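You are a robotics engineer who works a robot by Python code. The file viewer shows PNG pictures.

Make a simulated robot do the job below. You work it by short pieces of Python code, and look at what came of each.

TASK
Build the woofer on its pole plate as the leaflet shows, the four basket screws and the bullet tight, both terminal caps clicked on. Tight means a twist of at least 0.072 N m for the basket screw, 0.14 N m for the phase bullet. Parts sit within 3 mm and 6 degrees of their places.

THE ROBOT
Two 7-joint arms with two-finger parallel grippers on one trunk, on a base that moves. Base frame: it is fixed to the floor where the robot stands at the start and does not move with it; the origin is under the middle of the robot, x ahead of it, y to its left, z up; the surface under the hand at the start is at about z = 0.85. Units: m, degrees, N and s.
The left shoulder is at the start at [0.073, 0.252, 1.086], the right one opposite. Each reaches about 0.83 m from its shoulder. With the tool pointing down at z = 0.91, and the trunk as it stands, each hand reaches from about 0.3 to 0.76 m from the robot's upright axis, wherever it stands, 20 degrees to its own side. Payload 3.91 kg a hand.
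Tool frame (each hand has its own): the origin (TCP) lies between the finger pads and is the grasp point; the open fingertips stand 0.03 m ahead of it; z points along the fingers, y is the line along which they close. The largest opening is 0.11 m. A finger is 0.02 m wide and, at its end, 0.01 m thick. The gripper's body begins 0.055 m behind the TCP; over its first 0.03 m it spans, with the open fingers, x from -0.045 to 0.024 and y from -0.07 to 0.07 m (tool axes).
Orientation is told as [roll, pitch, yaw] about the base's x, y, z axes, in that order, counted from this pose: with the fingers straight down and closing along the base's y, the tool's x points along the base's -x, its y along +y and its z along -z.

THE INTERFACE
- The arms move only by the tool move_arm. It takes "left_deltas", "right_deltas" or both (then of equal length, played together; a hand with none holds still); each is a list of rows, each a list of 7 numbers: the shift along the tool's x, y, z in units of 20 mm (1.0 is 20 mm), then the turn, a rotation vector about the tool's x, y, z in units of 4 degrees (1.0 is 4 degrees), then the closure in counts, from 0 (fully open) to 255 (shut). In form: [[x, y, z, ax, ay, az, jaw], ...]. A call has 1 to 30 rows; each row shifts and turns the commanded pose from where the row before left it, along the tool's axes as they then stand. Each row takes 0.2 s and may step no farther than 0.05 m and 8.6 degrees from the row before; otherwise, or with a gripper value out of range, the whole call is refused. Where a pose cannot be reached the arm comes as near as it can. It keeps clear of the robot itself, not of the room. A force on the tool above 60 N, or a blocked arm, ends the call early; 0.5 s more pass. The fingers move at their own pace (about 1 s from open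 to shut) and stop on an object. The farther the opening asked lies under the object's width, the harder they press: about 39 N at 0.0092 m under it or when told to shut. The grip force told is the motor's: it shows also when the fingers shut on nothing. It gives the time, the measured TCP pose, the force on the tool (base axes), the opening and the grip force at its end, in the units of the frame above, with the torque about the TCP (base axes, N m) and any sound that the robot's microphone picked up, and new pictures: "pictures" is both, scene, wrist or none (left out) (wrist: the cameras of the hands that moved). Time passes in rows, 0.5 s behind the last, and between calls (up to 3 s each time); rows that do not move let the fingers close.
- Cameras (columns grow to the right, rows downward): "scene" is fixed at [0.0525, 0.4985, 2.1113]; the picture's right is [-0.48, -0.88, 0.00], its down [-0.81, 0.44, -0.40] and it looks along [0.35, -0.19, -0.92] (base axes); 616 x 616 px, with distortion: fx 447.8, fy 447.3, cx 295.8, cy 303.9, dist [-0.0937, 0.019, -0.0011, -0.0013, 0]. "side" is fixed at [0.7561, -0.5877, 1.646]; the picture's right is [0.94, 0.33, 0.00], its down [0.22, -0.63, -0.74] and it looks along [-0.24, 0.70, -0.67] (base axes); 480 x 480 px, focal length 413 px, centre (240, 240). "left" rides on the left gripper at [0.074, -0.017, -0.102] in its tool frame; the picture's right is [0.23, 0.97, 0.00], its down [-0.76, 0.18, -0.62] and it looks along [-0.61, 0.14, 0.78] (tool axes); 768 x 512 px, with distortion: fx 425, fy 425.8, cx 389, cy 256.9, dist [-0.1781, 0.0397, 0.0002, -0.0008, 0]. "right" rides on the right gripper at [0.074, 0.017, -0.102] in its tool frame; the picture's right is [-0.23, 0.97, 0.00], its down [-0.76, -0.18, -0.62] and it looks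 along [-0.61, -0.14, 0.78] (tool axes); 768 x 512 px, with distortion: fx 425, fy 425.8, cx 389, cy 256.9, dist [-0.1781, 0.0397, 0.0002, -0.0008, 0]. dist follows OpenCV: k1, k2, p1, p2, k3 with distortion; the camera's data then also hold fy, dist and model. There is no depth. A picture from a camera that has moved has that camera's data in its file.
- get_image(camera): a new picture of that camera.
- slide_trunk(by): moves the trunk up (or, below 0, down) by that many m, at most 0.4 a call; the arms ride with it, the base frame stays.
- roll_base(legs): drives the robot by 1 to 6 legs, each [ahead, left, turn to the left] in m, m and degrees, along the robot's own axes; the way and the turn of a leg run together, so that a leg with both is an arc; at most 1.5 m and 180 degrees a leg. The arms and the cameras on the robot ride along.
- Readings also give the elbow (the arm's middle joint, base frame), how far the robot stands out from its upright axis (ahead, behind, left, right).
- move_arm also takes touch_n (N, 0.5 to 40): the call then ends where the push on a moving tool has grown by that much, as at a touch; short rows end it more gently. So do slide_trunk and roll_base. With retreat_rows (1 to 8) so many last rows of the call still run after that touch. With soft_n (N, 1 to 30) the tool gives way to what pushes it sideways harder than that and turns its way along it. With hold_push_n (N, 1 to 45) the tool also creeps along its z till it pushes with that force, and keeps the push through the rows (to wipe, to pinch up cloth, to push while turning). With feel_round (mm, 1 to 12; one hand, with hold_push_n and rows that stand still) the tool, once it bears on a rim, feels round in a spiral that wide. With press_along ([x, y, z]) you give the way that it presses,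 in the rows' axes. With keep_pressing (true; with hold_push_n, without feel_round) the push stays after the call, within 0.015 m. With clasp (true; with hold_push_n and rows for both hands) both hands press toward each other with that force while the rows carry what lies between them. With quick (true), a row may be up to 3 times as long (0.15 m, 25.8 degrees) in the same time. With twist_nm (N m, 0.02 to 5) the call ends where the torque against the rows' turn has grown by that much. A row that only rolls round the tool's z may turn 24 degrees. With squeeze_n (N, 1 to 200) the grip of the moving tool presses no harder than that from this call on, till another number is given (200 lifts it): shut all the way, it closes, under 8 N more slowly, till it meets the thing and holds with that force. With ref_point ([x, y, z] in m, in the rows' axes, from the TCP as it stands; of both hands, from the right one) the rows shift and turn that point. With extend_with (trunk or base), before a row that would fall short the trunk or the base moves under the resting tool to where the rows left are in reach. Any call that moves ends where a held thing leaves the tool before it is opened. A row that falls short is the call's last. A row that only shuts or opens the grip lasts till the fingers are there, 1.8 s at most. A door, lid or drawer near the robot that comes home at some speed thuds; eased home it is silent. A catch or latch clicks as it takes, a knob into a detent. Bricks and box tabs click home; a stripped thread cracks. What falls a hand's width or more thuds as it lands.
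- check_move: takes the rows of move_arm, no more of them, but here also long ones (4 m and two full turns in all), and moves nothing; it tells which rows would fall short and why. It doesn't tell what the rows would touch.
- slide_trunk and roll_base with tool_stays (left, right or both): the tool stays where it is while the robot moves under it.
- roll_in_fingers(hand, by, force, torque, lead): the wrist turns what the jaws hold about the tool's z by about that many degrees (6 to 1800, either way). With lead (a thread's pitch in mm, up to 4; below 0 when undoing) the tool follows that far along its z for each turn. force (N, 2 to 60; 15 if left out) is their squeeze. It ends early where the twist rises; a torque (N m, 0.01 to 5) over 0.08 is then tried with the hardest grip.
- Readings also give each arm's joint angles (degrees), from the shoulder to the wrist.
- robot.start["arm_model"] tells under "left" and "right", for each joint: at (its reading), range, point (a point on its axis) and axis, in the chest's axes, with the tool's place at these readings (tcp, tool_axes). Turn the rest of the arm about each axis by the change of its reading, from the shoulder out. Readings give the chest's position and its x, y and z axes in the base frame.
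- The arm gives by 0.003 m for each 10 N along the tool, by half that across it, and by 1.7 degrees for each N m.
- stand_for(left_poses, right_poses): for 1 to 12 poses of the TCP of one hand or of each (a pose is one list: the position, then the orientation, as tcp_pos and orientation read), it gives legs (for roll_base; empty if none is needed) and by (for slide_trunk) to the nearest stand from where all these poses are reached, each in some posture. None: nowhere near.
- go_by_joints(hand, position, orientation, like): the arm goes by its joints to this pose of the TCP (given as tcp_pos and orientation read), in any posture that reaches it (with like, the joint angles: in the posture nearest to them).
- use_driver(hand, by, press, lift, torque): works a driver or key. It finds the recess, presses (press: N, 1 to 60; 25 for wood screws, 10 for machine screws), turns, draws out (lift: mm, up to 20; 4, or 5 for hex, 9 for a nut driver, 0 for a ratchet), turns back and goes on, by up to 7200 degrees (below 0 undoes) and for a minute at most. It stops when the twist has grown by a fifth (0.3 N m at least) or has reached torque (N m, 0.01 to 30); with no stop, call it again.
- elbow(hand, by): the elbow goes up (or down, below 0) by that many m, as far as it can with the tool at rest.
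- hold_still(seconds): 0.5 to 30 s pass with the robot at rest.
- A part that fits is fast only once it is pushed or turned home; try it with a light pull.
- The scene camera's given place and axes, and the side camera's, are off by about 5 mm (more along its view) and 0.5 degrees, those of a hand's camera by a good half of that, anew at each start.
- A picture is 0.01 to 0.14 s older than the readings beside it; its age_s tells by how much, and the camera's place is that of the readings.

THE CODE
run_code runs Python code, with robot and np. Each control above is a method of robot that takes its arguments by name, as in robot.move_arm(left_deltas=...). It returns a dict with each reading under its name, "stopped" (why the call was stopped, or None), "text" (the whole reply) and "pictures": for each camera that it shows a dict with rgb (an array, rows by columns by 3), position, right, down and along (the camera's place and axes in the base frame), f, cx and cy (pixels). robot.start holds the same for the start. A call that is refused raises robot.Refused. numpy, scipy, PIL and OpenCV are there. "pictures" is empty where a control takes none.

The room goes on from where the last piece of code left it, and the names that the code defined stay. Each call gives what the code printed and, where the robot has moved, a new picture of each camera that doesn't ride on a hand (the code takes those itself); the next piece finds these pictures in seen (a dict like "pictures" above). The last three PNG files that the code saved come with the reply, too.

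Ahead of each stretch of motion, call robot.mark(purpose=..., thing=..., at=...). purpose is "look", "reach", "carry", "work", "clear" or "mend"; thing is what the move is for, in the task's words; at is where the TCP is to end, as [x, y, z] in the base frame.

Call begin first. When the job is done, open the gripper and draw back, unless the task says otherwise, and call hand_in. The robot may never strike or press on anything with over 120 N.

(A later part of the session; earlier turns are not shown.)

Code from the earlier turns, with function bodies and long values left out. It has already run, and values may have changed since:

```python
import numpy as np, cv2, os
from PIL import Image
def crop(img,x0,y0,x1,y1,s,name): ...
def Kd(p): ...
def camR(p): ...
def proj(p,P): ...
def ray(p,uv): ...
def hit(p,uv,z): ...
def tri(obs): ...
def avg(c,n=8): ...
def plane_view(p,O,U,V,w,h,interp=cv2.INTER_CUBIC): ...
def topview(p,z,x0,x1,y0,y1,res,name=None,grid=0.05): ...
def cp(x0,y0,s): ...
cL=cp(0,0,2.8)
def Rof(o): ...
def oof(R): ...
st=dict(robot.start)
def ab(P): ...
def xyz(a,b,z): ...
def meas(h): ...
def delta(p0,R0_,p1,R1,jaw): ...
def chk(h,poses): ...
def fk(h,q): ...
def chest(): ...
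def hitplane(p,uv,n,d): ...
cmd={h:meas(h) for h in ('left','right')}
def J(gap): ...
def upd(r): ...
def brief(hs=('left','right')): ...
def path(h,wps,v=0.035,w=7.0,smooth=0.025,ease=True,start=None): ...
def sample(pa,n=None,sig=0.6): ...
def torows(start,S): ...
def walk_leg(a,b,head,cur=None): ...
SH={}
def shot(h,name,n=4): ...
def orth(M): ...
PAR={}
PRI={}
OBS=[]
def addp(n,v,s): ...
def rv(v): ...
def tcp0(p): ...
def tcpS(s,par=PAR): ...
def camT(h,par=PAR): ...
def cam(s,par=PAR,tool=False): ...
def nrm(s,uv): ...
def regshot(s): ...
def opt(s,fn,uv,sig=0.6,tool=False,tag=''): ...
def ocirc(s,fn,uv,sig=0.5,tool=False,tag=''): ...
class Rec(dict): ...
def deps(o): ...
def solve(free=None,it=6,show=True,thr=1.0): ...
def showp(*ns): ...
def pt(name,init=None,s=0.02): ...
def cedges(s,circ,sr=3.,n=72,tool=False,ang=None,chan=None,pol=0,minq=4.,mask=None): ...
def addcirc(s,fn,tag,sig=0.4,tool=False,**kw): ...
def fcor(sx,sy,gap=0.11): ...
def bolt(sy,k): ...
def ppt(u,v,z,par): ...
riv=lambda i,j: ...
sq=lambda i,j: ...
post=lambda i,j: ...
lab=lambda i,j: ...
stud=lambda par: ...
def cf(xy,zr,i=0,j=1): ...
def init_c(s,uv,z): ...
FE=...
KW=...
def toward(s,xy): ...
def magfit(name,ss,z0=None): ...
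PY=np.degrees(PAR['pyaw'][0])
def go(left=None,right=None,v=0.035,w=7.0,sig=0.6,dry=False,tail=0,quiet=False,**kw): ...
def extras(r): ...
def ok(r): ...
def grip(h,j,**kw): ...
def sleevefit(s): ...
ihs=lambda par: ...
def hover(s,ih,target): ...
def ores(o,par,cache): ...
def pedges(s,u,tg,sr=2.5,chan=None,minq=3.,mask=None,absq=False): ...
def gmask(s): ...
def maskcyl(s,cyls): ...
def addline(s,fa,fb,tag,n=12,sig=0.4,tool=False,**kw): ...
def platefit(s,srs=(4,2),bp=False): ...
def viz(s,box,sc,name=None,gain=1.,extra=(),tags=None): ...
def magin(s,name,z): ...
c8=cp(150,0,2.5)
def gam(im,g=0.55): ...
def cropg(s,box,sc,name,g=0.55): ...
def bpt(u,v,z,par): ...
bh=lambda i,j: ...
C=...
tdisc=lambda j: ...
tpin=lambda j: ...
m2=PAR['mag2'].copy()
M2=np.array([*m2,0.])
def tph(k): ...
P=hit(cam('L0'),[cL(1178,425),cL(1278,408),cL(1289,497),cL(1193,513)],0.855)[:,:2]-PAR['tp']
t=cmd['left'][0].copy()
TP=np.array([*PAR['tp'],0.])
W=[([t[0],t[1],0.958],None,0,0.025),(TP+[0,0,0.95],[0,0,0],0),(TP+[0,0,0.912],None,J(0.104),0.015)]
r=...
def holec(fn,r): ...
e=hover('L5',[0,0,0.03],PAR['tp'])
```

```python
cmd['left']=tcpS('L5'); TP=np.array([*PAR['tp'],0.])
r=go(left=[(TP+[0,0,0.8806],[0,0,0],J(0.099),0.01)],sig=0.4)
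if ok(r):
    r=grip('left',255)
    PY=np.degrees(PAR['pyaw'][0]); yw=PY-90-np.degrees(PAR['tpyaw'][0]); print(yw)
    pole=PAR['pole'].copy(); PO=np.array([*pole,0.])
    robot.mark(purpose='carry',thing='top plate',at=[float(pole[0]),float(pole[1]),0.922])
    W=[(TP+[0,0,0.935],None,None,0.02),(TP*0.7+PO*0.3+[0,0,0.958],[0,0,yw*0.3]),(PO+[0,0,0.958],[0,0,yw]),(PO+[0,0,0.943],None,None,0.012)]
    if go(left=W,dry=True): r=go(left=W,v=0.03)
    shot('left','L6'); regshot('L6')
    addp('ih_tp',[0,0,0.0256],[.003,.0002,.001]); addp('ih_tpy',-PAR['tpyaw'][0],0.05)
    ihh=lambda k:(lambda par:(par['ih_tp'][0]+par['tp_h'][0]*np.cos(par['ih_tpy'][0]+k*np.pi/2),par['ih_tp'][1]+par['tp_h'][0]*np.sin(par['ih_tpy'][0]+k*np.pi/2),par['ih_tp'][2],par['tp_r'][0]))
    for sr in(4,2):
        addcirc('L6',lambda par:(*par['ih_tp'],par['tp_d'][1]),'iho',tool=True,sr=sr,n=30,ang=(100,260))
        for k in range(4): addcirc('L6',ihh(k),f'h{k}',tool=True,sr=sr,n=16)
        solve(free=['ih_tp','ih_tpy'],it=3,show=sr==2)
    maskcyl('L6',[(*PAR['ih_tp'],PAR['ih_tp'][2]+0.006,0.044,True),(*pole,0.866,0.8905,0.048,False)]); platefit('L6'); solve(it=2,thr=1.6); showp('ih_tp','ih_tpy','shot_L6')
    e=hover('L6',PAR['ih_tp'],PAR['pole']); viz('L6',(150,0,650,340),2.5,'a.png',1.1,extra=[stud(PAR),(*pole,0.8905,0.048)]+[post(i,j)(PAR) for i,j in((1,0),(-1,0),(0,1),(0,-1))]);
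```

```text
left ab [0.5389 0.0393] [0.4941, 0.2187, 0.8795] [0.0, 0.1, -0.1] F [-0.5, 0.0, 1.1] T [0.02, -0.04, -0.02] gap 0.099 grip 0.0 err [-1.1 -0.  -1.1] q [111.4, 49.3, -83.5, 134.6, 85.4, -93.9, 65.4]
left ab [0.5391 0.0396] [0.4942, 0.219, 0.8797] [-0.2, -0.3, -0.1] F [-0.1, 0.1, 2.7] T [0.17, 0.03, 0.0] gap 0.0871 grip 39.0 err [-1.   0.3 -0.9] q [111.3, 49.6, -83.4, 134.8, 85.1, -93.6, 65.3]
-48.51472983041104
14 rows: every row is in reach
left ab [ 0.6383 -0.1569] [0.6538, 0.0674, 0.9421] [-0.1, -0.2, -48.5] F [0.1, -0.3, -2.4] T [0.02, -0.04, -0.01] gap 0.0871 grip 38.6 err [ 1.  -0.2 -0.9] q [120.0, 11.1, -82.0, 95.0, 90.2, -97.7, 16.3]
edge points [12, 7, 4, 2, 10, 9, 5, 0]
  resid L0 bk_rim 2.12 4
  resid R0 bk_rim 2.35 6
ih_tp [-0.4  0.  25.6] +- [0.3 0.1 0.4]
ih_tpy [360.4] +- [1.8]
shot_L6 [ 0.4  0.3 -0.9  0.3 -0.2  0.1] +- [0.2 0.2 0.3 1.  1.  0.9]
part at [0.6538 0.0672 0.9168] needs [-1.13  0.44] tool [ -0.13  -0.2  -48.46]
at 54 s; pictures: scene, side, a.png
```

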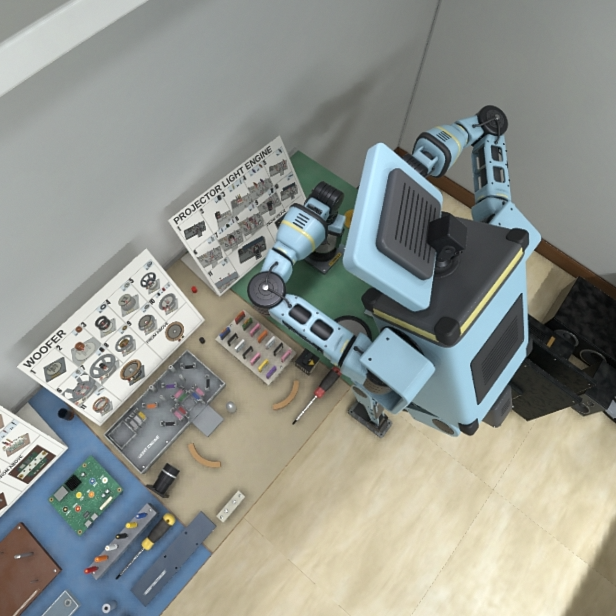

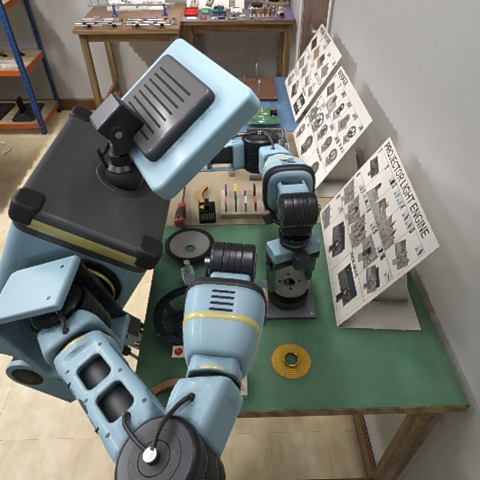

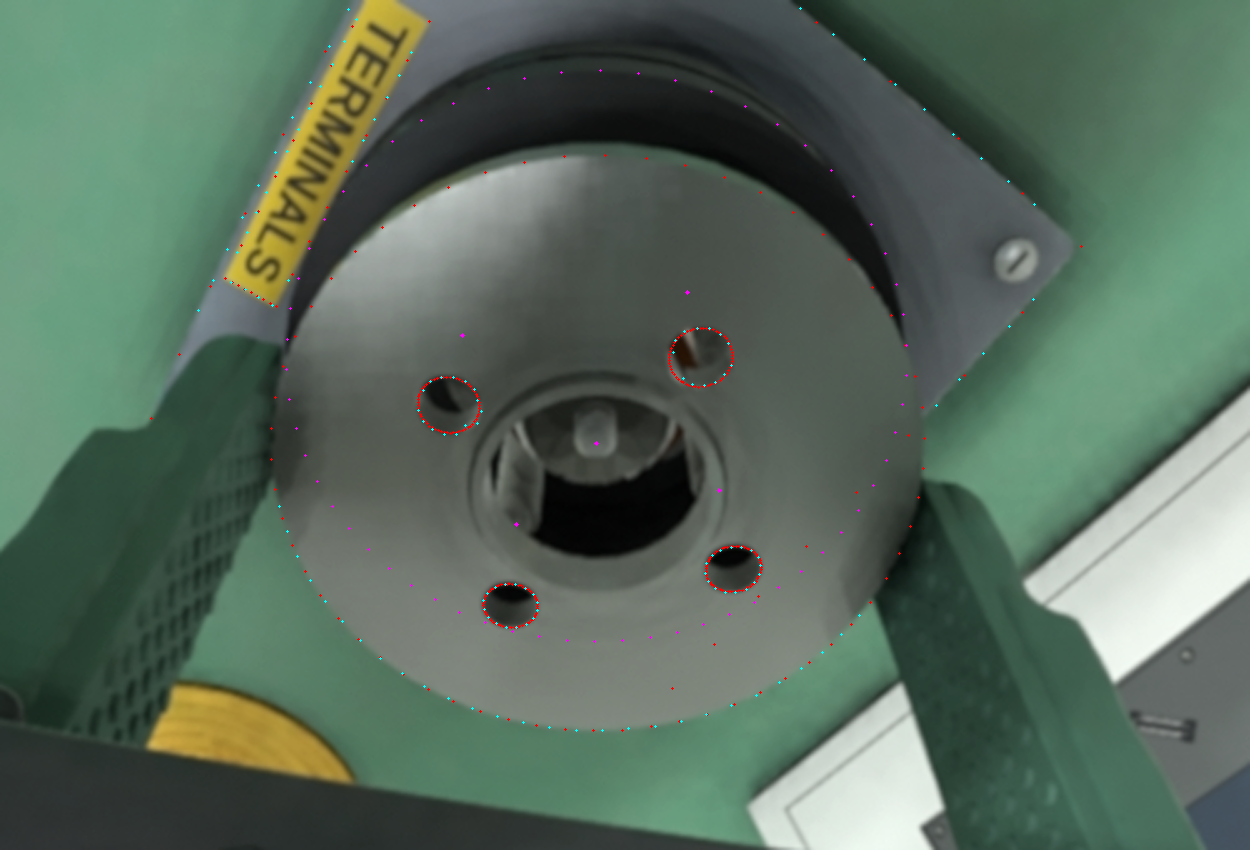

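```python
cmd['left']=tcpS('L6'); t=cmd['left'][0].copy(); t[:2]+=e
r=go(left=[(t+[0,0,-0.006],[0,0,-48.55],None,0.004),(t+[0,0,-0.012],None,None,0.004),(t+[0,0,-0.024],None,None,0.002)],touch_n=6,sig=0.3)
print('sank',t[2]-st['left_tcp_pos'][2]); shot('left','L7'); cropg('L7',(250,60,550,320),3,'a.png',0.8);
```

```text
STOPPED: stopped in row 11 (left hand): the force on the tool changed by as much as was asked; the commanded pose now lies on the row's line, as far along as the tool got 
TEXT: ["stopped in row 11 (left hand): the force on the tool changed by as much as was asked; the commanded pose now lies on the row's line, as far along as the tool got"]
left ab [ 0.6373 -0.1562] [0.6526, 0.0678, 0.9222] [0.1, -0.2, -48.6] F [0.5, -0.1, -3.4] T [-0.03, -0.01, -0.03] gap 0.0871 grip 39.4 err [0. 0. 0.] q [118.1, 11.5, -83.2, 95.9, 88.0, -96.3, 16.4]
sank 0.020234055893609937
at 57 s; pictures: scene, side, a.png
```

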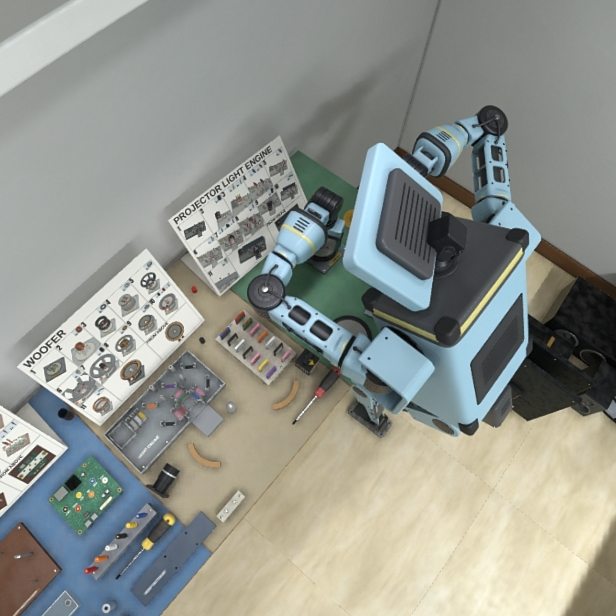

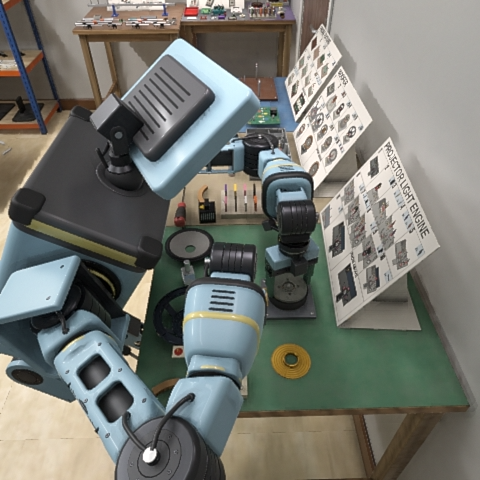

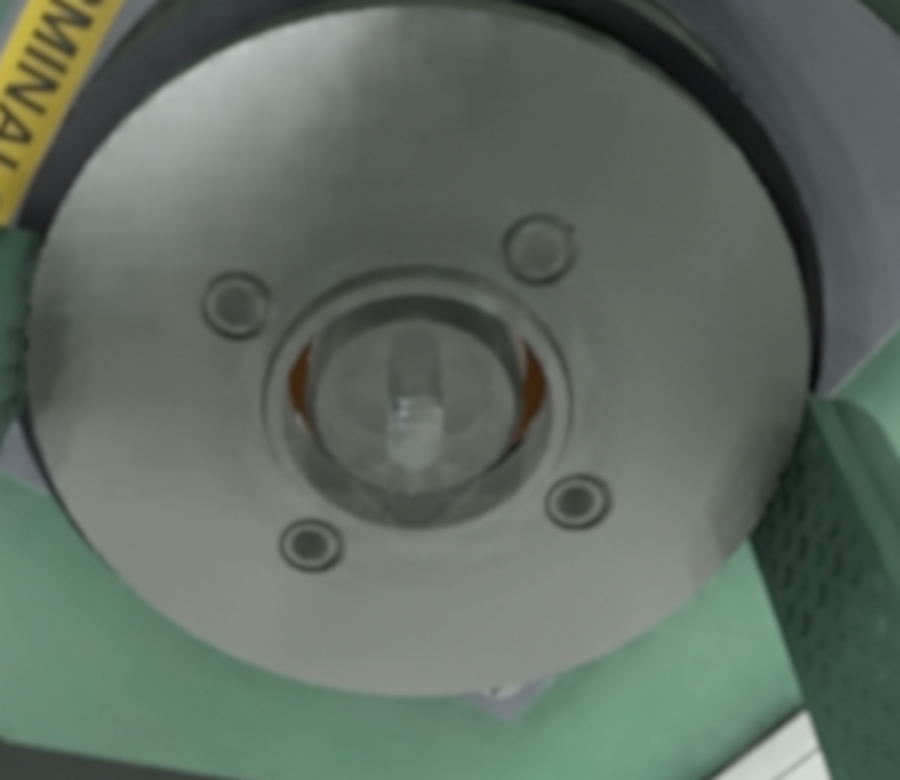

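```python
t=cmd['left'][0].copy()
BY=np.degrees(PAR['bkyaw'][0]); G=bpt(0,0.0727,0,PAR); print(ab(G),BY)
cmd['right']=tcpS('R9')
WL=[([t[0],t[1],0.965],None,J(0.1),0.025),(xyz(0.56,0.16,0.985),[0,0,PY-50],J(0.06))]
WR=[(cmd['right'][0]+[0,0,0.0001],None,None,0.00003),(G+[0,0,0.975],[0,0,BY],J(0.04)),(G+[0,0,0.945],None,None,0.015)]
go(left=WL,right=WR,dry=True)
PO=np.array([*PAR['pole'],0.]); G2=ppt(0,-0.0727,0,PAR)
print(chk('right',[(G+[0,0,0.975],[0,0,BY]),(G+[0,0,0.914],[0,0,BY]),(G+[0,0,0.99],[0,0,BY]),((G+G2)/2+[0,0,0.995],[0,0,BY-45]),(G2+[0,0,0.99],[0,0,PY-180]),(G2+[0,0,0.96],[0,0,PY-180])]))
cropg('R9',(355,15,470,220),5,'a.png',0.9);
```

```text
[ 0.4805 -0.2322] -69.47568008678816
14 rows: every row is in reach
right hand would fall short: row 4, 5, 6 (row 4: the arm would meet the other arm; short by 0.036 m and 20.0 degrees; the last pose is in reach with the trunk moved by -0.15 m; with extend_with the robot looks for a place from which the rows are in reach)
at 57 s; pictures: scene, side, a.png
```

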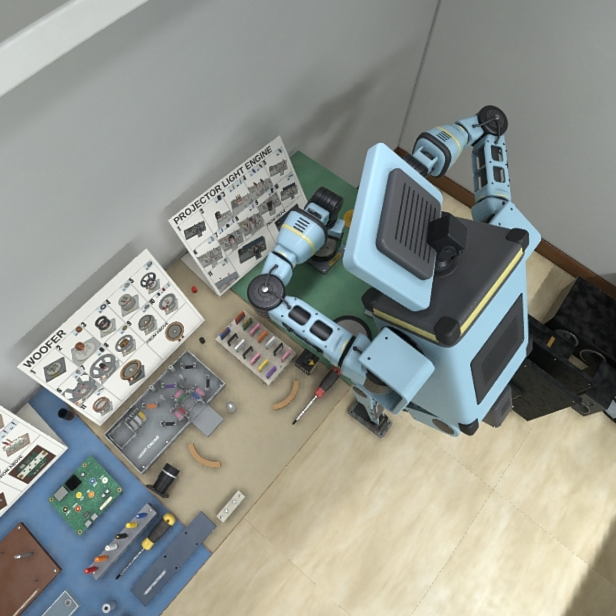

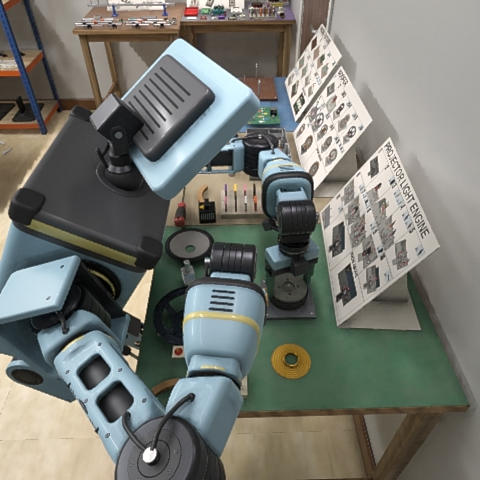

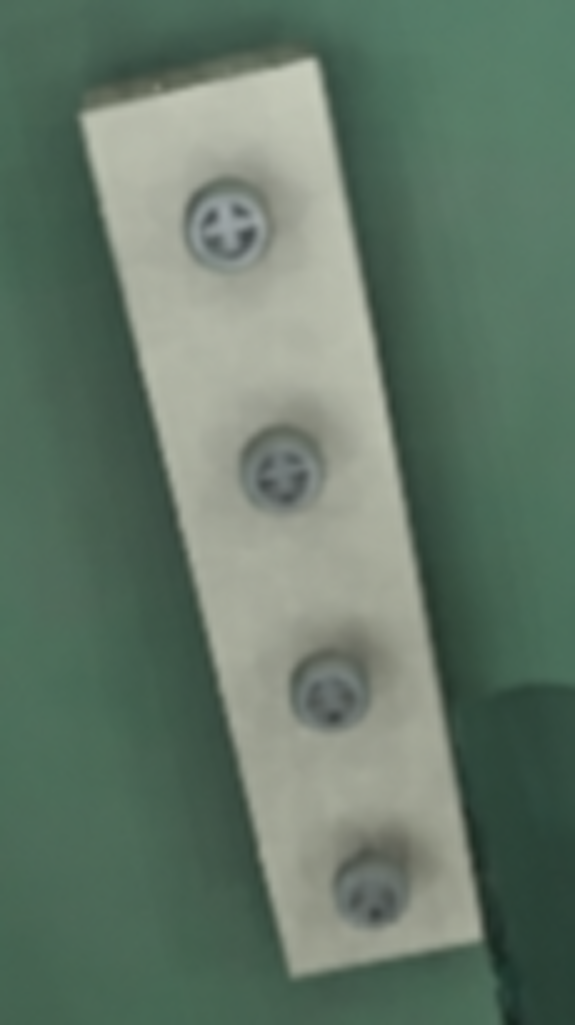

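```python
robot.mark(purpose='clear',thing='top plate',at=[float(x) for x in xyz(0.56,0.16,0.985)])
r=grip('left',J(0.1))
robot.mark(purpose='reach',thing='basket',at=[float(G[0]),float(G[1]),0.914])
r=go(left=WL,right=WR)
shot('right','R10'); shot('left','L8'); regshot('R10')
print(chk('right',[(G+[0,0,0.914],[0,0,BY]),(G+[0,0,0.99],[0,0,BY]),((G+G2)/2+[0,0,0.995],[0,0,BY-45]),(G2+[0,0,0.99],[0,0,PY-180]),(G2+[0,0,0.96],[0,0,PY-180])]))
ex=[cf('bk',n)(PAR) for n in C]+[bh(i,j)(PAR) for i,j in((1,0),(-1,0),(0,1),(0,-1))]
Image.fromarray(gam(viz('R10',(0,0,560,360),2.5,extra=ex))).save('a.png'); Image.fromarray(SH['L8']['rgb']).save('b.png')
```

```text
left ab [ 0.6358 -0.1545] [0.6507, 0.0689, 0.9219] [0.1, -0.2, -48.6] F [0.0, 0.8, -0.3] T [-0.03, 0.0, 0.03] gap 0.1001 grip 0.1 err [-1.9  1.1 -0.3] q [118.0, 11.7, -83.1, 96.1, 88.0, -96.3, 16.5]
left ab [0.5603 0.1603] [0.4735, 0.3398, 0.9857] [0.1, 0.1, -29.5] F [0.4, -0.3, -0.6] T [-0.01, 0.0, -0.03] gap 0.0601 grip 0.1 err [0.2 0.4 0.7] q [118.9, 68.2, -70.3, 129.2, 101.0, -104.5, 13.6]
right ab [ 0.4785 -0.2305] [0.5282, -0.0557, 0.9444] [0.2, -0.2, -69.3] F [-0.1, 0.5, 0.9] T [-0.01, 0.02, 0.04] gap 0.0395 grip 0.0 err [-2.5  0.9 -0.6] q [136.4, 29.5, -94.1, 137.1, -78.1, 82.6, 14.8]
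every row is in reach
at 61 s; pictures: scene, side, a.png, b.png
```

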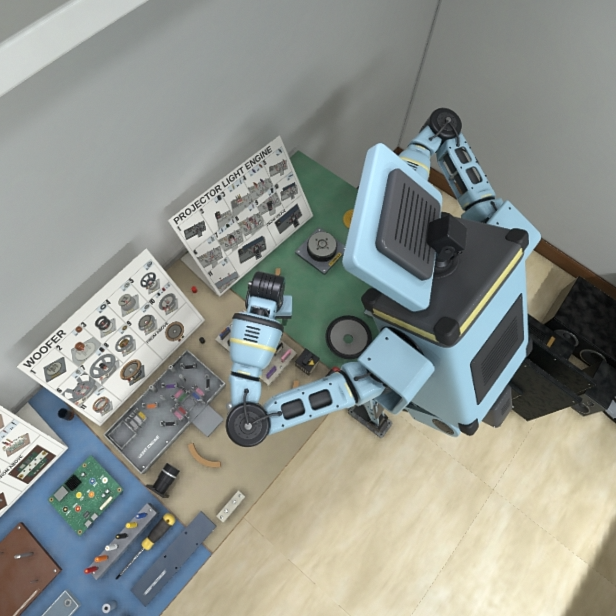

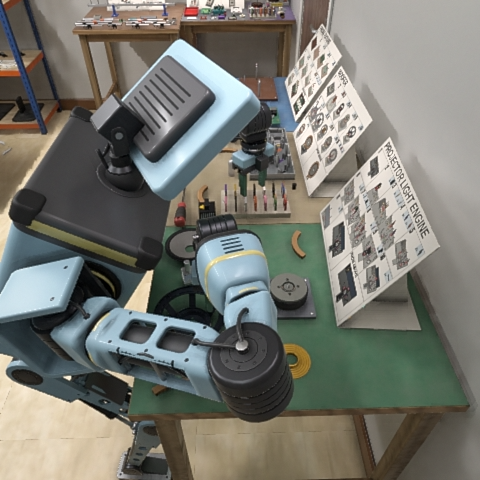

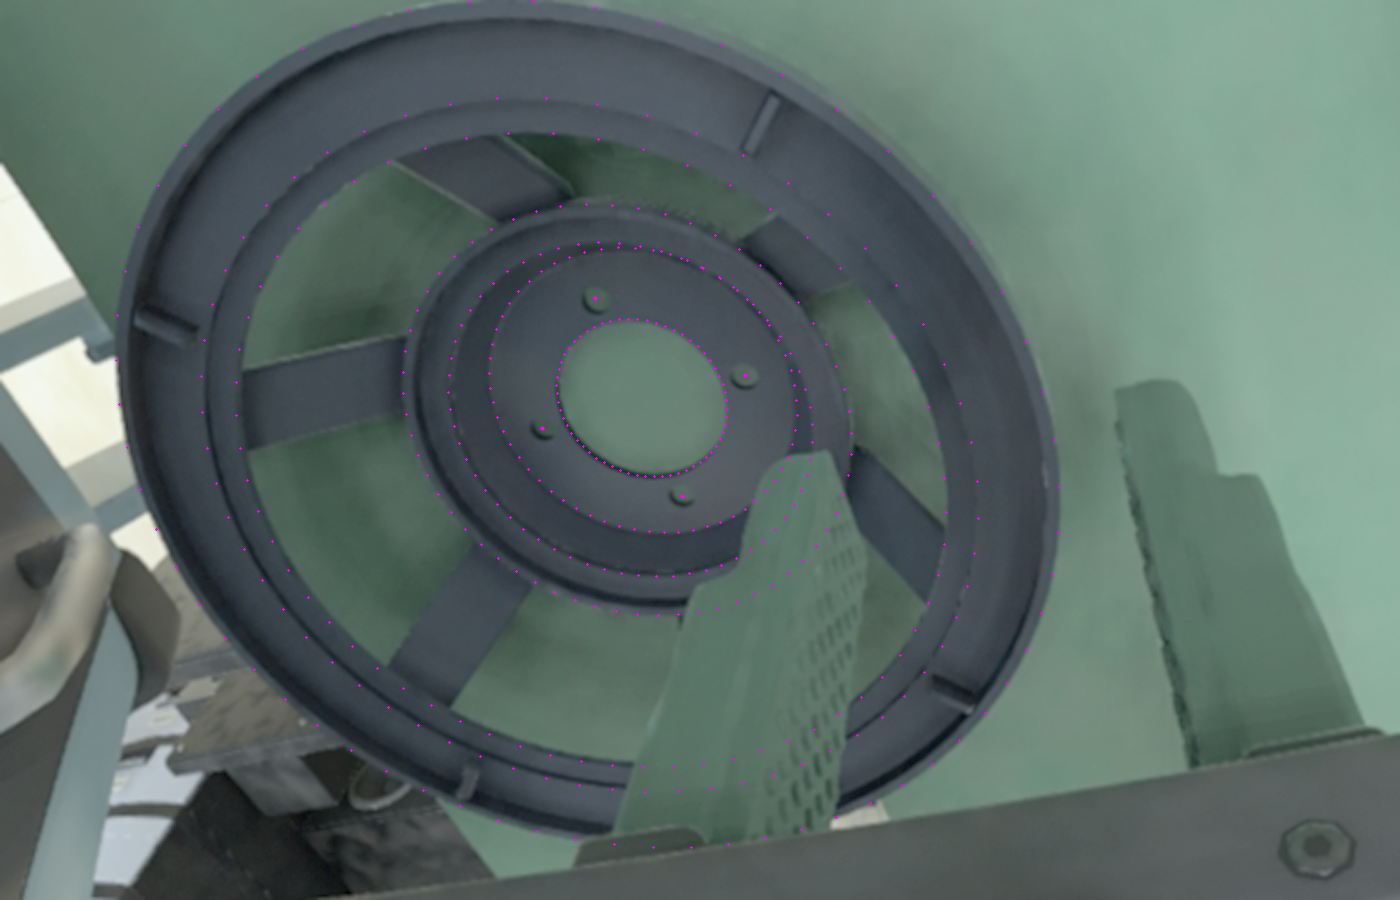

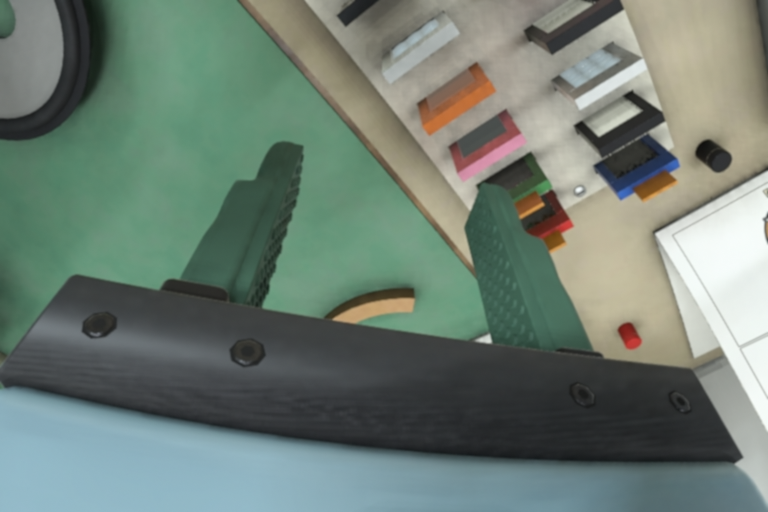

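```python
cA=cp(0,0,2.5)
for ij,uv in[((-1,0),cA(596,299)),((0,1),cA(745,376)),((1,0),cA(683,496)),((0,-1),cA(543,429))]: opt('R10',bh(*ij),uv,0.5,tag='bk')
OBS[:]=[o for o in OBS if o['tag']!='bk_rim']
addcirc('R10',cf('bk','bk_ch'),'bk_ch',sr=2,n=40,chan=[0,-1,0]); a=toward('R10',PAR['bk'])
addcirc('R10',cf('bk','bk_in'),'bk_in',sr=2,n=40,ang=(a-110,a+110),chan=[0,-1,0.5],minq=3)
addcirc('R10',cf('bk','bk_rim'),'bk_rim',sr=2,n=60,ang=(a+100,a+300),minq=4)
addcirc('R10',cf('bk','bk_rim'),'bk_rim2',sr=2,n=20,ang=(a-20,a+60),minq=4)
for s in('R0','L0'):
    a=toward(s,PAR['bk']); addcirc(s,cf('bk','bk_rim'),'bk_rim',sr=2,n=40,ang=(a+100,a+260),minq=4)
solve(it=3,thr=1.3); showp('bk','bkyaw','bk_hole',*C,'shot_R10')
BY=np.degrees(PAR['bkyaw'][0]); rg=(PAR['bk_rim'][1]+PAR['bk_in'][1]-0.0008)/2; G=bpt(0,rg,0,PAR); print(rg,BY)
cmd['right']=tcpS('R10')
r=go(right=[(G+[0,0,0.935],[0,0,BY],J(0.034),0.01),(G+[0,0,0.914],None,J(0.030),0.01)],sig=0.4)
if ok(r):
    r=grip('right',255)
    shot('right','R11')
    G2=ppt(0,-rg,0,PAR); robot.mark(purpose='carry',thing='basket',at=[float(G2[0]),float(G2[1]),0.9615])
    r=go(right=[(G+[0,0,0.945],None,None,0.012)],sig=0.5)
    shot('right','R12')
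    Image.fromarray(np.hstack([cropg('R11',(0,0,480,360),1.5,None),cropg('R12',(0,0,480,360),1.5,None)])).save('a.png')
```

```text
resid R0 plate 1.5 [-1.2 -1.8]
  resid R0 bk_rim 1.36 14
bk [462.5 -82.1] +- [0.3 0.3]
bkyaw [-1211.7] +- [2.]
bk_hole [851.5  23.1] +- [0.6 0.1]
bk_rim [899.1  82.3] +- [0.5 0.2]
bk_in [892.5  63.4] +- [0.6 0.1]
bk_step [895.   68.9] +- [1.  0.6]
bk_cup [864.8  44.8] +- [0.7 0.2]
bk_cupin [861.4  36.8] +- [0.8 0.2]
bk_floor [850.5  32.4] +- [0.9 0.3]
bk_ch [850.6  17.4] +- [0.6 0.1]
shot_R10 [-0.2 -0.1 -0.1  0.5  0.4 -0.1] +- [0.3 0.3 0.4 0.9 0.9 1. ]
0.07245325800028887 -69.42468840460167
right ab [ 0.4784 -0.233 ] [0.5289, -0.0581, 0.9136] [-0.4, -0.1, -69.6] F [0.6, 0.6, -0.6] T [0.0, 0.01, -0.01] gap 0.0295 grip 0.0 err [-1.5 -1.5 -0.4] q [133.4, 29.3, -98.2, 137.6, -83.4, 80.5, 15.8]
right ab [ 0.4805 -0.2329] [0.5309, -0.0573, 0.9149] [-0.4, -0.1, -69.6] F [0.7, 1.2, 0.6] T [-0.01, 0.01, 0.01] gap 0.0194 grip 38.9 err [ 0.5 -0.7  0.9] q [133.3, 29.2, -98.2, 137.5, -83.4, 80.6, 15.7]
right ab [ 0.4812 -0.2326] [0.5314, -0.0568, 0.9463] [-0.1, -0.1, -69.6] F [0.0, 0.3, -1.6] T [0.04, -0.11, 0.0] gap 0.0194 grip 39.1 err [ 1.  -0.2  1.3] q [136.3, 29.9, -94.1, 136.8, -77.7, 82.8, 14.5]
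at 65 s; pictures: scene, side, a.png
```

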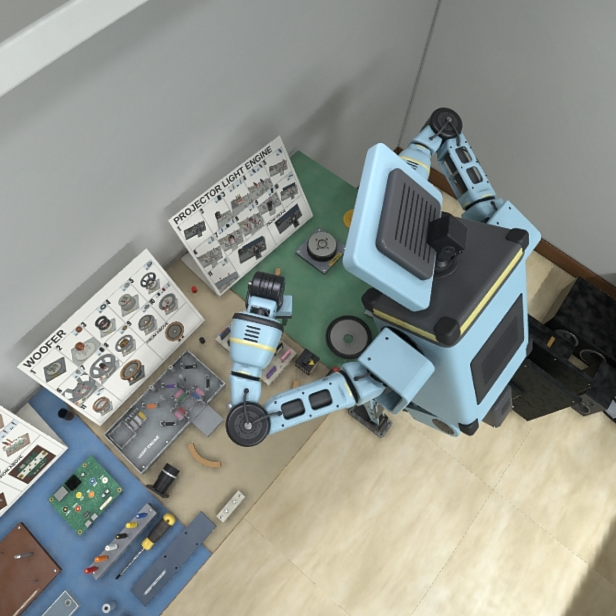

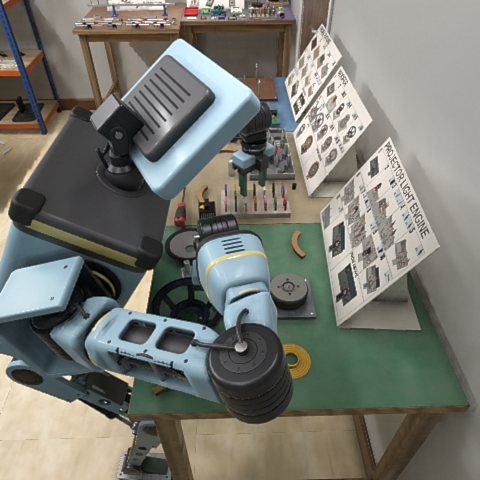

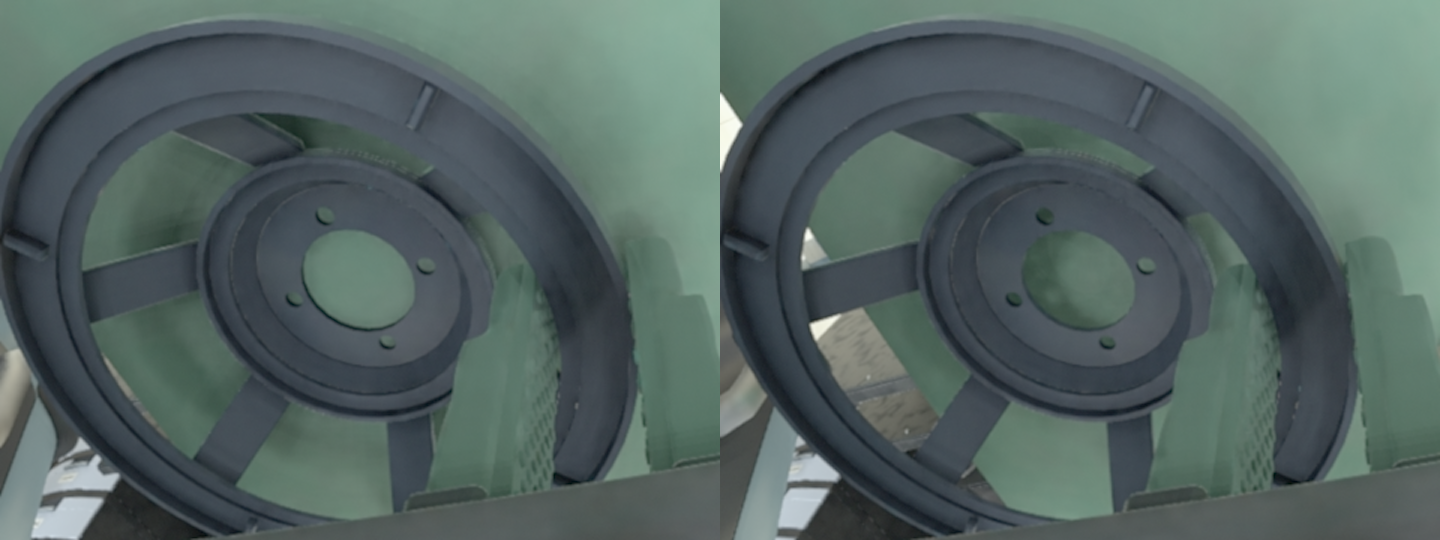

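```python
t0=cmd['right'][0].copy(); PY=np.degrees(PAR['pyaw'][0]); G2=ppt(0,-rg,0,PAR)
W=[(G+[0,0,0.975],None,None,0.02),((G+G2)/2+[0,0,0.995],[0,0,(BY+PY-180)/2]),(G2+[0,0,0.993],[0,0,PY-180]),(G2+[0,0,0.976],None,None,0.01)]
if go(right=W,dry=True): r=go(right=W,v=0.025,w=6)
shot('right','R13'); regshot('R13')
ex=[stud(PAR),(*PAR['pole'],0.8966,0.044)]+[post(i,j)(PAR) for i,j in((1,0),(-1,0),(0,1),(0,-1))]
Image.fromarray(gam(viz('R13',(0,0,520,360),2.5,extra=ex),0.7)).save('a.png')
```

```text
19 rows: every row is in reach
right ab [ 0.6372 -0.2289] [0.6771, -0.0007, 0.9748] [0.3, -0.4, -159.1] F [0.2, 0.2, -2.0] T [-0.14, -0.07, 0.01] gap 0.0194 grip 39.2 err [-1.3 -0.6 -1.2] q [142.2, 26.4, -103.0, 105.3, -71.7, 82.5, 73.8]
at 69 s; pictures: scene, side, a.png
```

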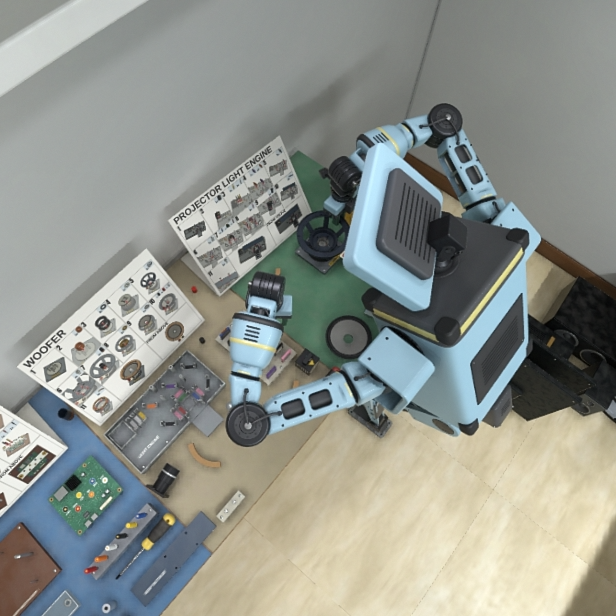

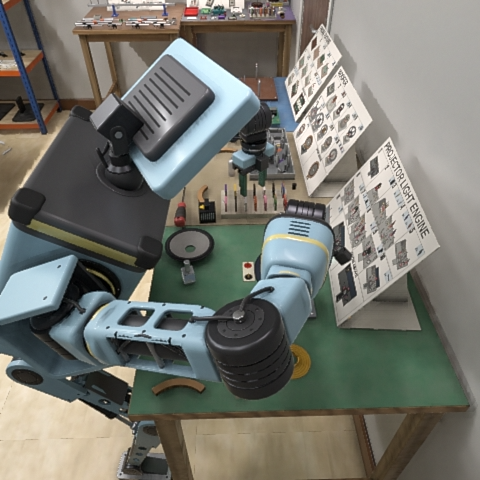

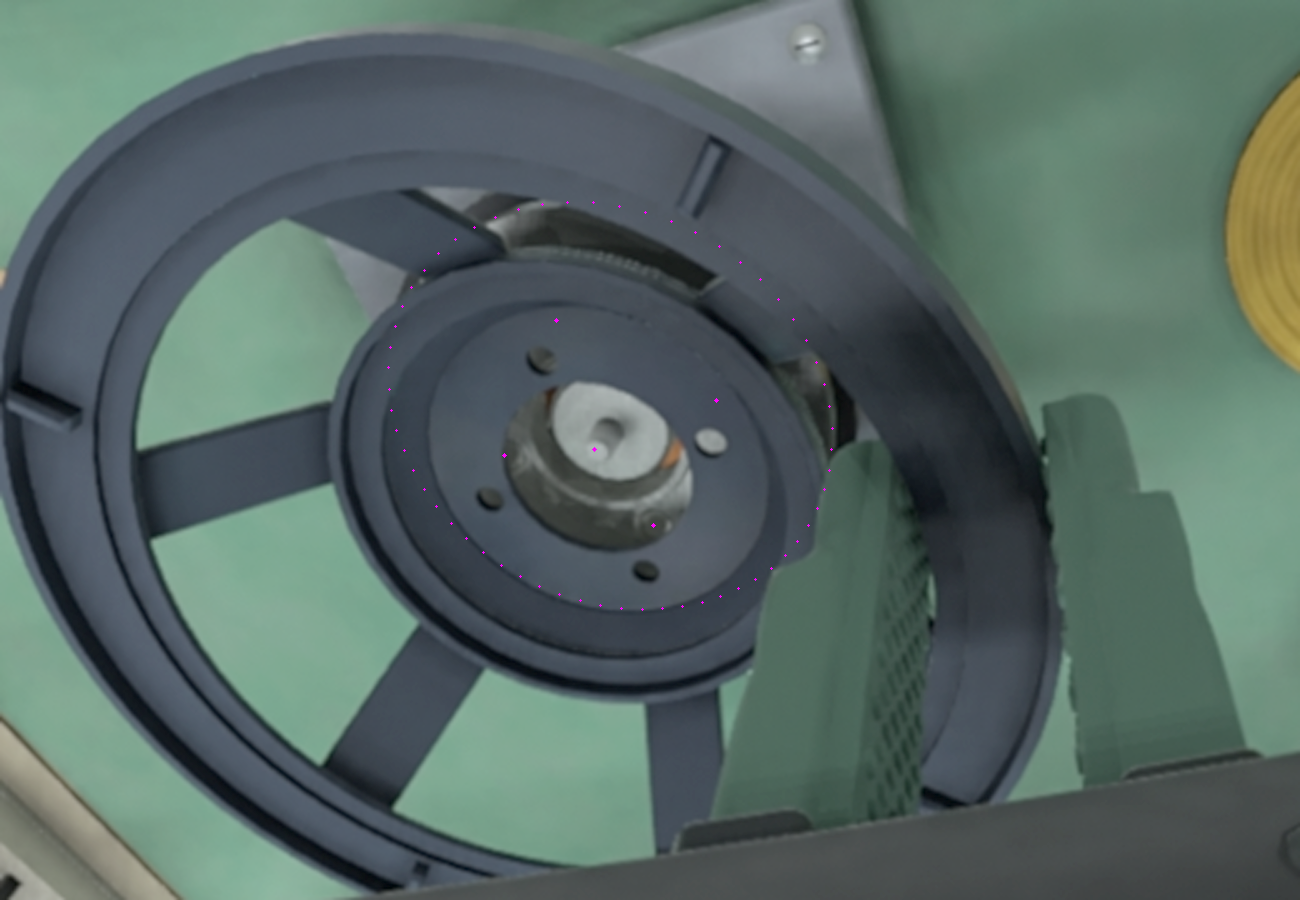

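```python
for fn,uv,sg in[(stud,cA(596,452),.7),(post(-1,0),cA(653,522),.6),(riv(1,-1),cA(807,43),.6)]: opt('R13',fn,uv,sg,tag='plate')
addcirc('R13',FE['spider_o'][0],'spider_o',sr=3,n=60,**KW['spider_o'])
def seg(fa,fb,k0,k1): return (lambda par:fa(par)+(fb(par)-fa(par))*k0),(lambda par:fa(par)+(fb(par)-fa(par))*k1)
addline('R13',*seg(sq(1,-1),sq(1,1),0.05,0.28),'sqa',n=8,sr=3,chan=[.7,-1,.7]); addline('R13',*seg(sq(1,-1),sq(-1,-1),0.0,0.3),'sqb',n=8,sr=3,chan=[.4,0,.7])
addcirc('R13',FE['ptop'][0],'ptop',sr=2,n=20,ang=(PY+90,PY+270),chan=[-.6,-.6,-.6])
addp('ih_bk',[0,-rg,0.0635],[.002,.002,.001]); addp('ih_bky',0.,0.05)
# in the tool frame: terminals along -x
ibh=lambda k:(lambda par:np.array([par['ih_bk'][0]+par['bk_hole'][1]*np.cos(par['ih_bky'][0]+k*np.pi/2),par['ih_bk'][1]+par['bk_hole'][1]*np.sin(par['ih_bky'][0]+k*np.pi/2),par['ih_bk'][2]]))
for k,uv in enumerate([cA(542,359),cA(710,442),cA(646,570),cA(490,498)]): opt('R13',ibh(k),uv,0.4,True,'ihb')
ibc=lambda n:(lambda par:(par['ih_bk'][0],par['ih_bk'][1],par['ih_bk'][2]-(par[n][0]-par['bk_hole'][0]),par[n][1]))
solve(free=['ih_bk','ih_bky','shot_R13'],it=3,show=False)
addcirc('R13',ibc('bk_in'),'ibin',tool=True,sr=2.5,n=30,ang=(-60,30),minq=3); addcirc('R13',ibc('bk_rim'),'ibrim',tool=True,sr=2.5,n=30,ang=(-160,-20),minq=3)
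solve(it=3,thr=1.2); showp('ih_bk','ih_bky','shot_R13','cam_right','pole','pyaw','pt_d','stud')
e=hover('R13',PAR['ih_bk'],PAR['pole']); yb=oof(tcpS('R13')[1])[2]-np.degrees(PAR['ih_bky'][0]); dy=np.degrees(PAR['pyaw'][0])-180-yb; print('yaw error',dy)
Image.fromarray(gam(viz('R13',(150,90,350,270),5),0.7)).save('a.png')
```

```text
resid R0 plate 1.53 [-1.2 -1.8]
  resid R0 plate 1.35 [1.5 1.2]
  resid R4 plate 1.26 [0.7 1.6]
  resid R0 bk_step 1.28 4
  resid R0 bk_rim 1.36 14
  resid R13 ibrim 3.15 7
ih_bk [ -0.1 -72.9  64.1] +- [0.2 0.2 0.4]
ih_bky [-2.] +- [4.1]
shot_R13 [ 0.3  0.2  0.2 -0.2  0.2  0.4] +- [0.4 0.3 0.3 0.9 1.  0.8]
cam_right [ 1.8 -1.3 -2.7 -2.  -1.1  3.4] +- [0.2 0.2 0.3 0.7 0.9 0.9]
pole [652.6  67.6] +- [0.2 0.2]
pyaw [363.2] +- [1.]
pt_d [896.7  11.3] +- [0.4 0.1]
stud [905.5] +- [0.5]
part at [0.6514 0.0661 0.9108] needs [1.26 1.45] tool [   0.26   -0.36 -159.06]
yaw error -0.244465795014861
at 69 s; pictures: a.png
```

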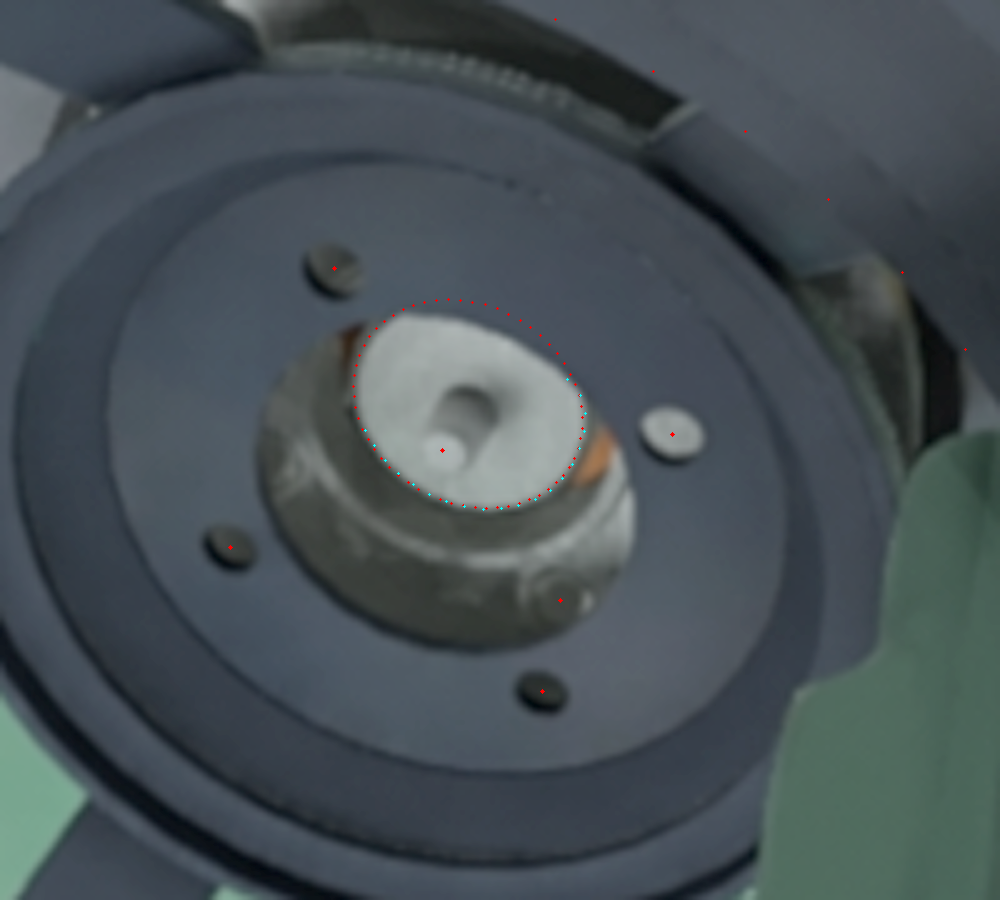

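```python
OBS[:]=[o for o in OBS if o['tag']!='ibrim']; solve(it=2,show=False)
def tcp_for(P,R,ih): return np.array(P)-R@np.array(ih)
PY=np.degrees(PAR['pyaw'][0]); Rb=Rof([0,0,PY-180+np.degrees(PAR['ih_bky'][0])])
cmd['right']=tcpS('R13')
r=go(right=[(tcp_for([*PAR['pole'],0.9025],Rb,PAR['ih_bk']),Rb,None,0.003)],sig=0.3,touch_n=4)
shot('right','R14'); regshot('R14')
ex=[stud(PAR),cf('pole','pt_d')(PAR)]+[(*post(i,j)(PAR),0.0033) for i,j in((1,0),(-1,0),(0,1),(0,-1))]
Image.fromarray(gam(viz('R14',(150,90,350,270),5,extra=ex),0.7)).save('a.png')
```

```text
right ab [ 0.6401 -0.2289] [0.6798, 0.0003, 0.9658] [-0.3, 0.1, -159.7] F [0.6, -0.2, -2.5] T [-0.14, -0.05, 0.01] gap 0.0194 grip 39.0 err [ 1.3  0.8 -0.8] q [141.3, 26.5, -103.5, 105.6, -73.0, 81.3, 74.4]
at 71 s; pictures: scene, side, a.png
```

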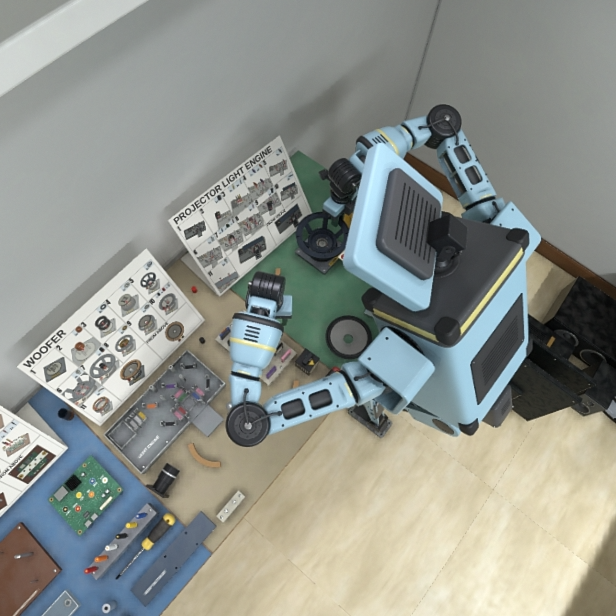

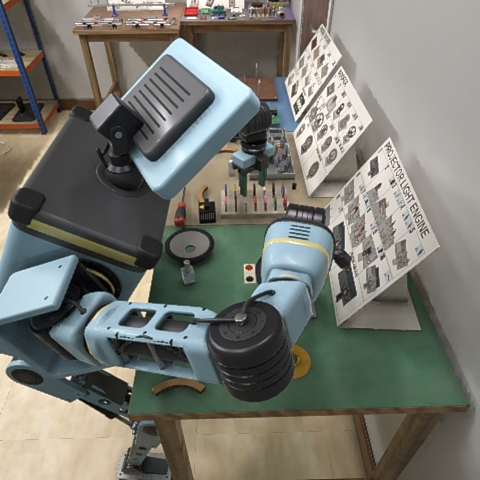

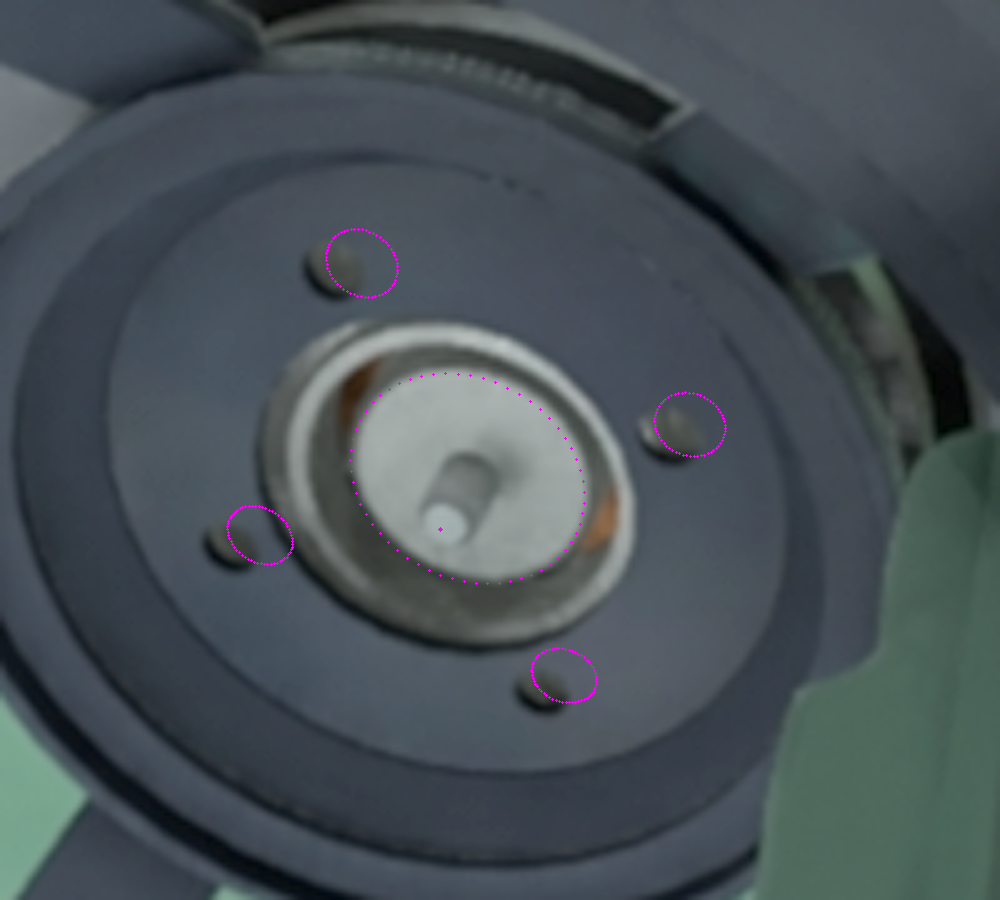

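```python
cB=cp(150,90,5)
opt('R14',stud,cB(443,526),0.5,tag='plate')
for sr in(3,2):
    addcirc('R14',FE['spider_o'][0],'spider_o',sr=sr,n=60,**KW['spider_o'])
    addline('R14',*seg(sq(1,-1),sq(1,1),0.05,0.25),'sqa',n=8,sr=sr,chan=[.7,-1,.7]); addline('R14',*seg(sq(1,-1),sq(-1,-1),0.0,0.25),'sqb',n=8,sr=sr,chan=[.4,0,.7])
    addcirc('R14',FE['ptop'][0],'ptop',sr=sr,n=36,chan=[-.6,-.6,-.6],sig=0.25)
    solve(free=['shot_R14'],it=3,show=sr==2)
showp('shot_R14')
e=hover('R14',PAR['ih_bk'],PAR['pole']); yb=oof(tcpS('R14')[1])[2]-np.degrees(PAR['ih_bky'][0]); dy=np.degrees(PAR['pyaw'][0])-180-yb; print('yaw error',dy)
```

```text
shot_R14 [-0.4  0.4  0.4 -1.   0.6  0.1] +- [0.1 0.1 0.1 0.8 1.  0.6]
part at [0.6543 0.0684 0.9027] needs [-1.62 -0.78] tool [-2.6000e-01  2.0000e-02 -1.5962e+02]
yaw error 0.31491119766184283
at 71 s; pictures: none, as the robot has not moved
```

```python
p=shot('right','R15'); print(p['position'],SH['R14']['position'])
a=cv2.cvtColor(SH['R14']['rgbf'],cv2.COLOR_RGB2GRAY); b=cv2.cvtColor(p['rgbf'],cv2.COLOR_RGB2GRAY)
def shift(a,b,box):
    x0,y0,x1,y1=box; w=np.eye(2,3,dtype=np.float32); cc,w=cv2.findTransformECC(a[y0:y1,x0:x1],b[y0:y1,x0:x1],w,cv2.MOTION_TRANSLATION,(3,100,1e-6),None,3); return np.round(w[:,2],2),round(cc,3)
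print(shift(a,b,(222,172,262,202)),shift(a,b,(305,5,350,45)),shift(a,b,(480,30,560,130)))
c,Cc=chest()
for q,s in(([142.2, 26.4, -103.0, 105.3, -71.7, 82.5, 73.8],'R13'),([141.3, 26.5, -103.5, 105.6, -73.0, 81.3, 74.4],'R14')):
    p_,R_,_,_=fk('right',q); print(np.round(Cc@p_+c,4),np.round(oof(Cc@R_),2),np.round(tcpS(s)[0],4),np.round(oof(tcpS(s)[1]),2))
print(st['chest position'],st['robot x, y, heading'])
```

```text
[0.7558 0.0074 1.0682] [0.7558 0.0074 1.0682]
(array([-0.02, -0.01], dtype=float32), 1.0) (array([0.01, 0.01], dtype=float32), 1.0) (array([0.  , 0.01], dtype=float32), 1.0)
[ 6.771e-01 -4.000e-04  9.749e-01] [ 1.5000e-01 -3.5000e-01 -1.5915e+02] [ 0.6778 -0.0015  0.9752] [   0.26   -0.36 -159.06]
[6.787e-01 6.000e-04 9.655e-01] [-2.2000e-01  2.0000e-02 -1.5954e+02] [ 6.798e-01 -2.000e-04  9.664e-01] [-2.6000e-01  2.0000e-02 -1.5962e+02]
[0.2597, -0.0553, 1.0986] [0.2047, -0.077, 19.4]
at 71 s; pictures: none, as the robot has not moved
```

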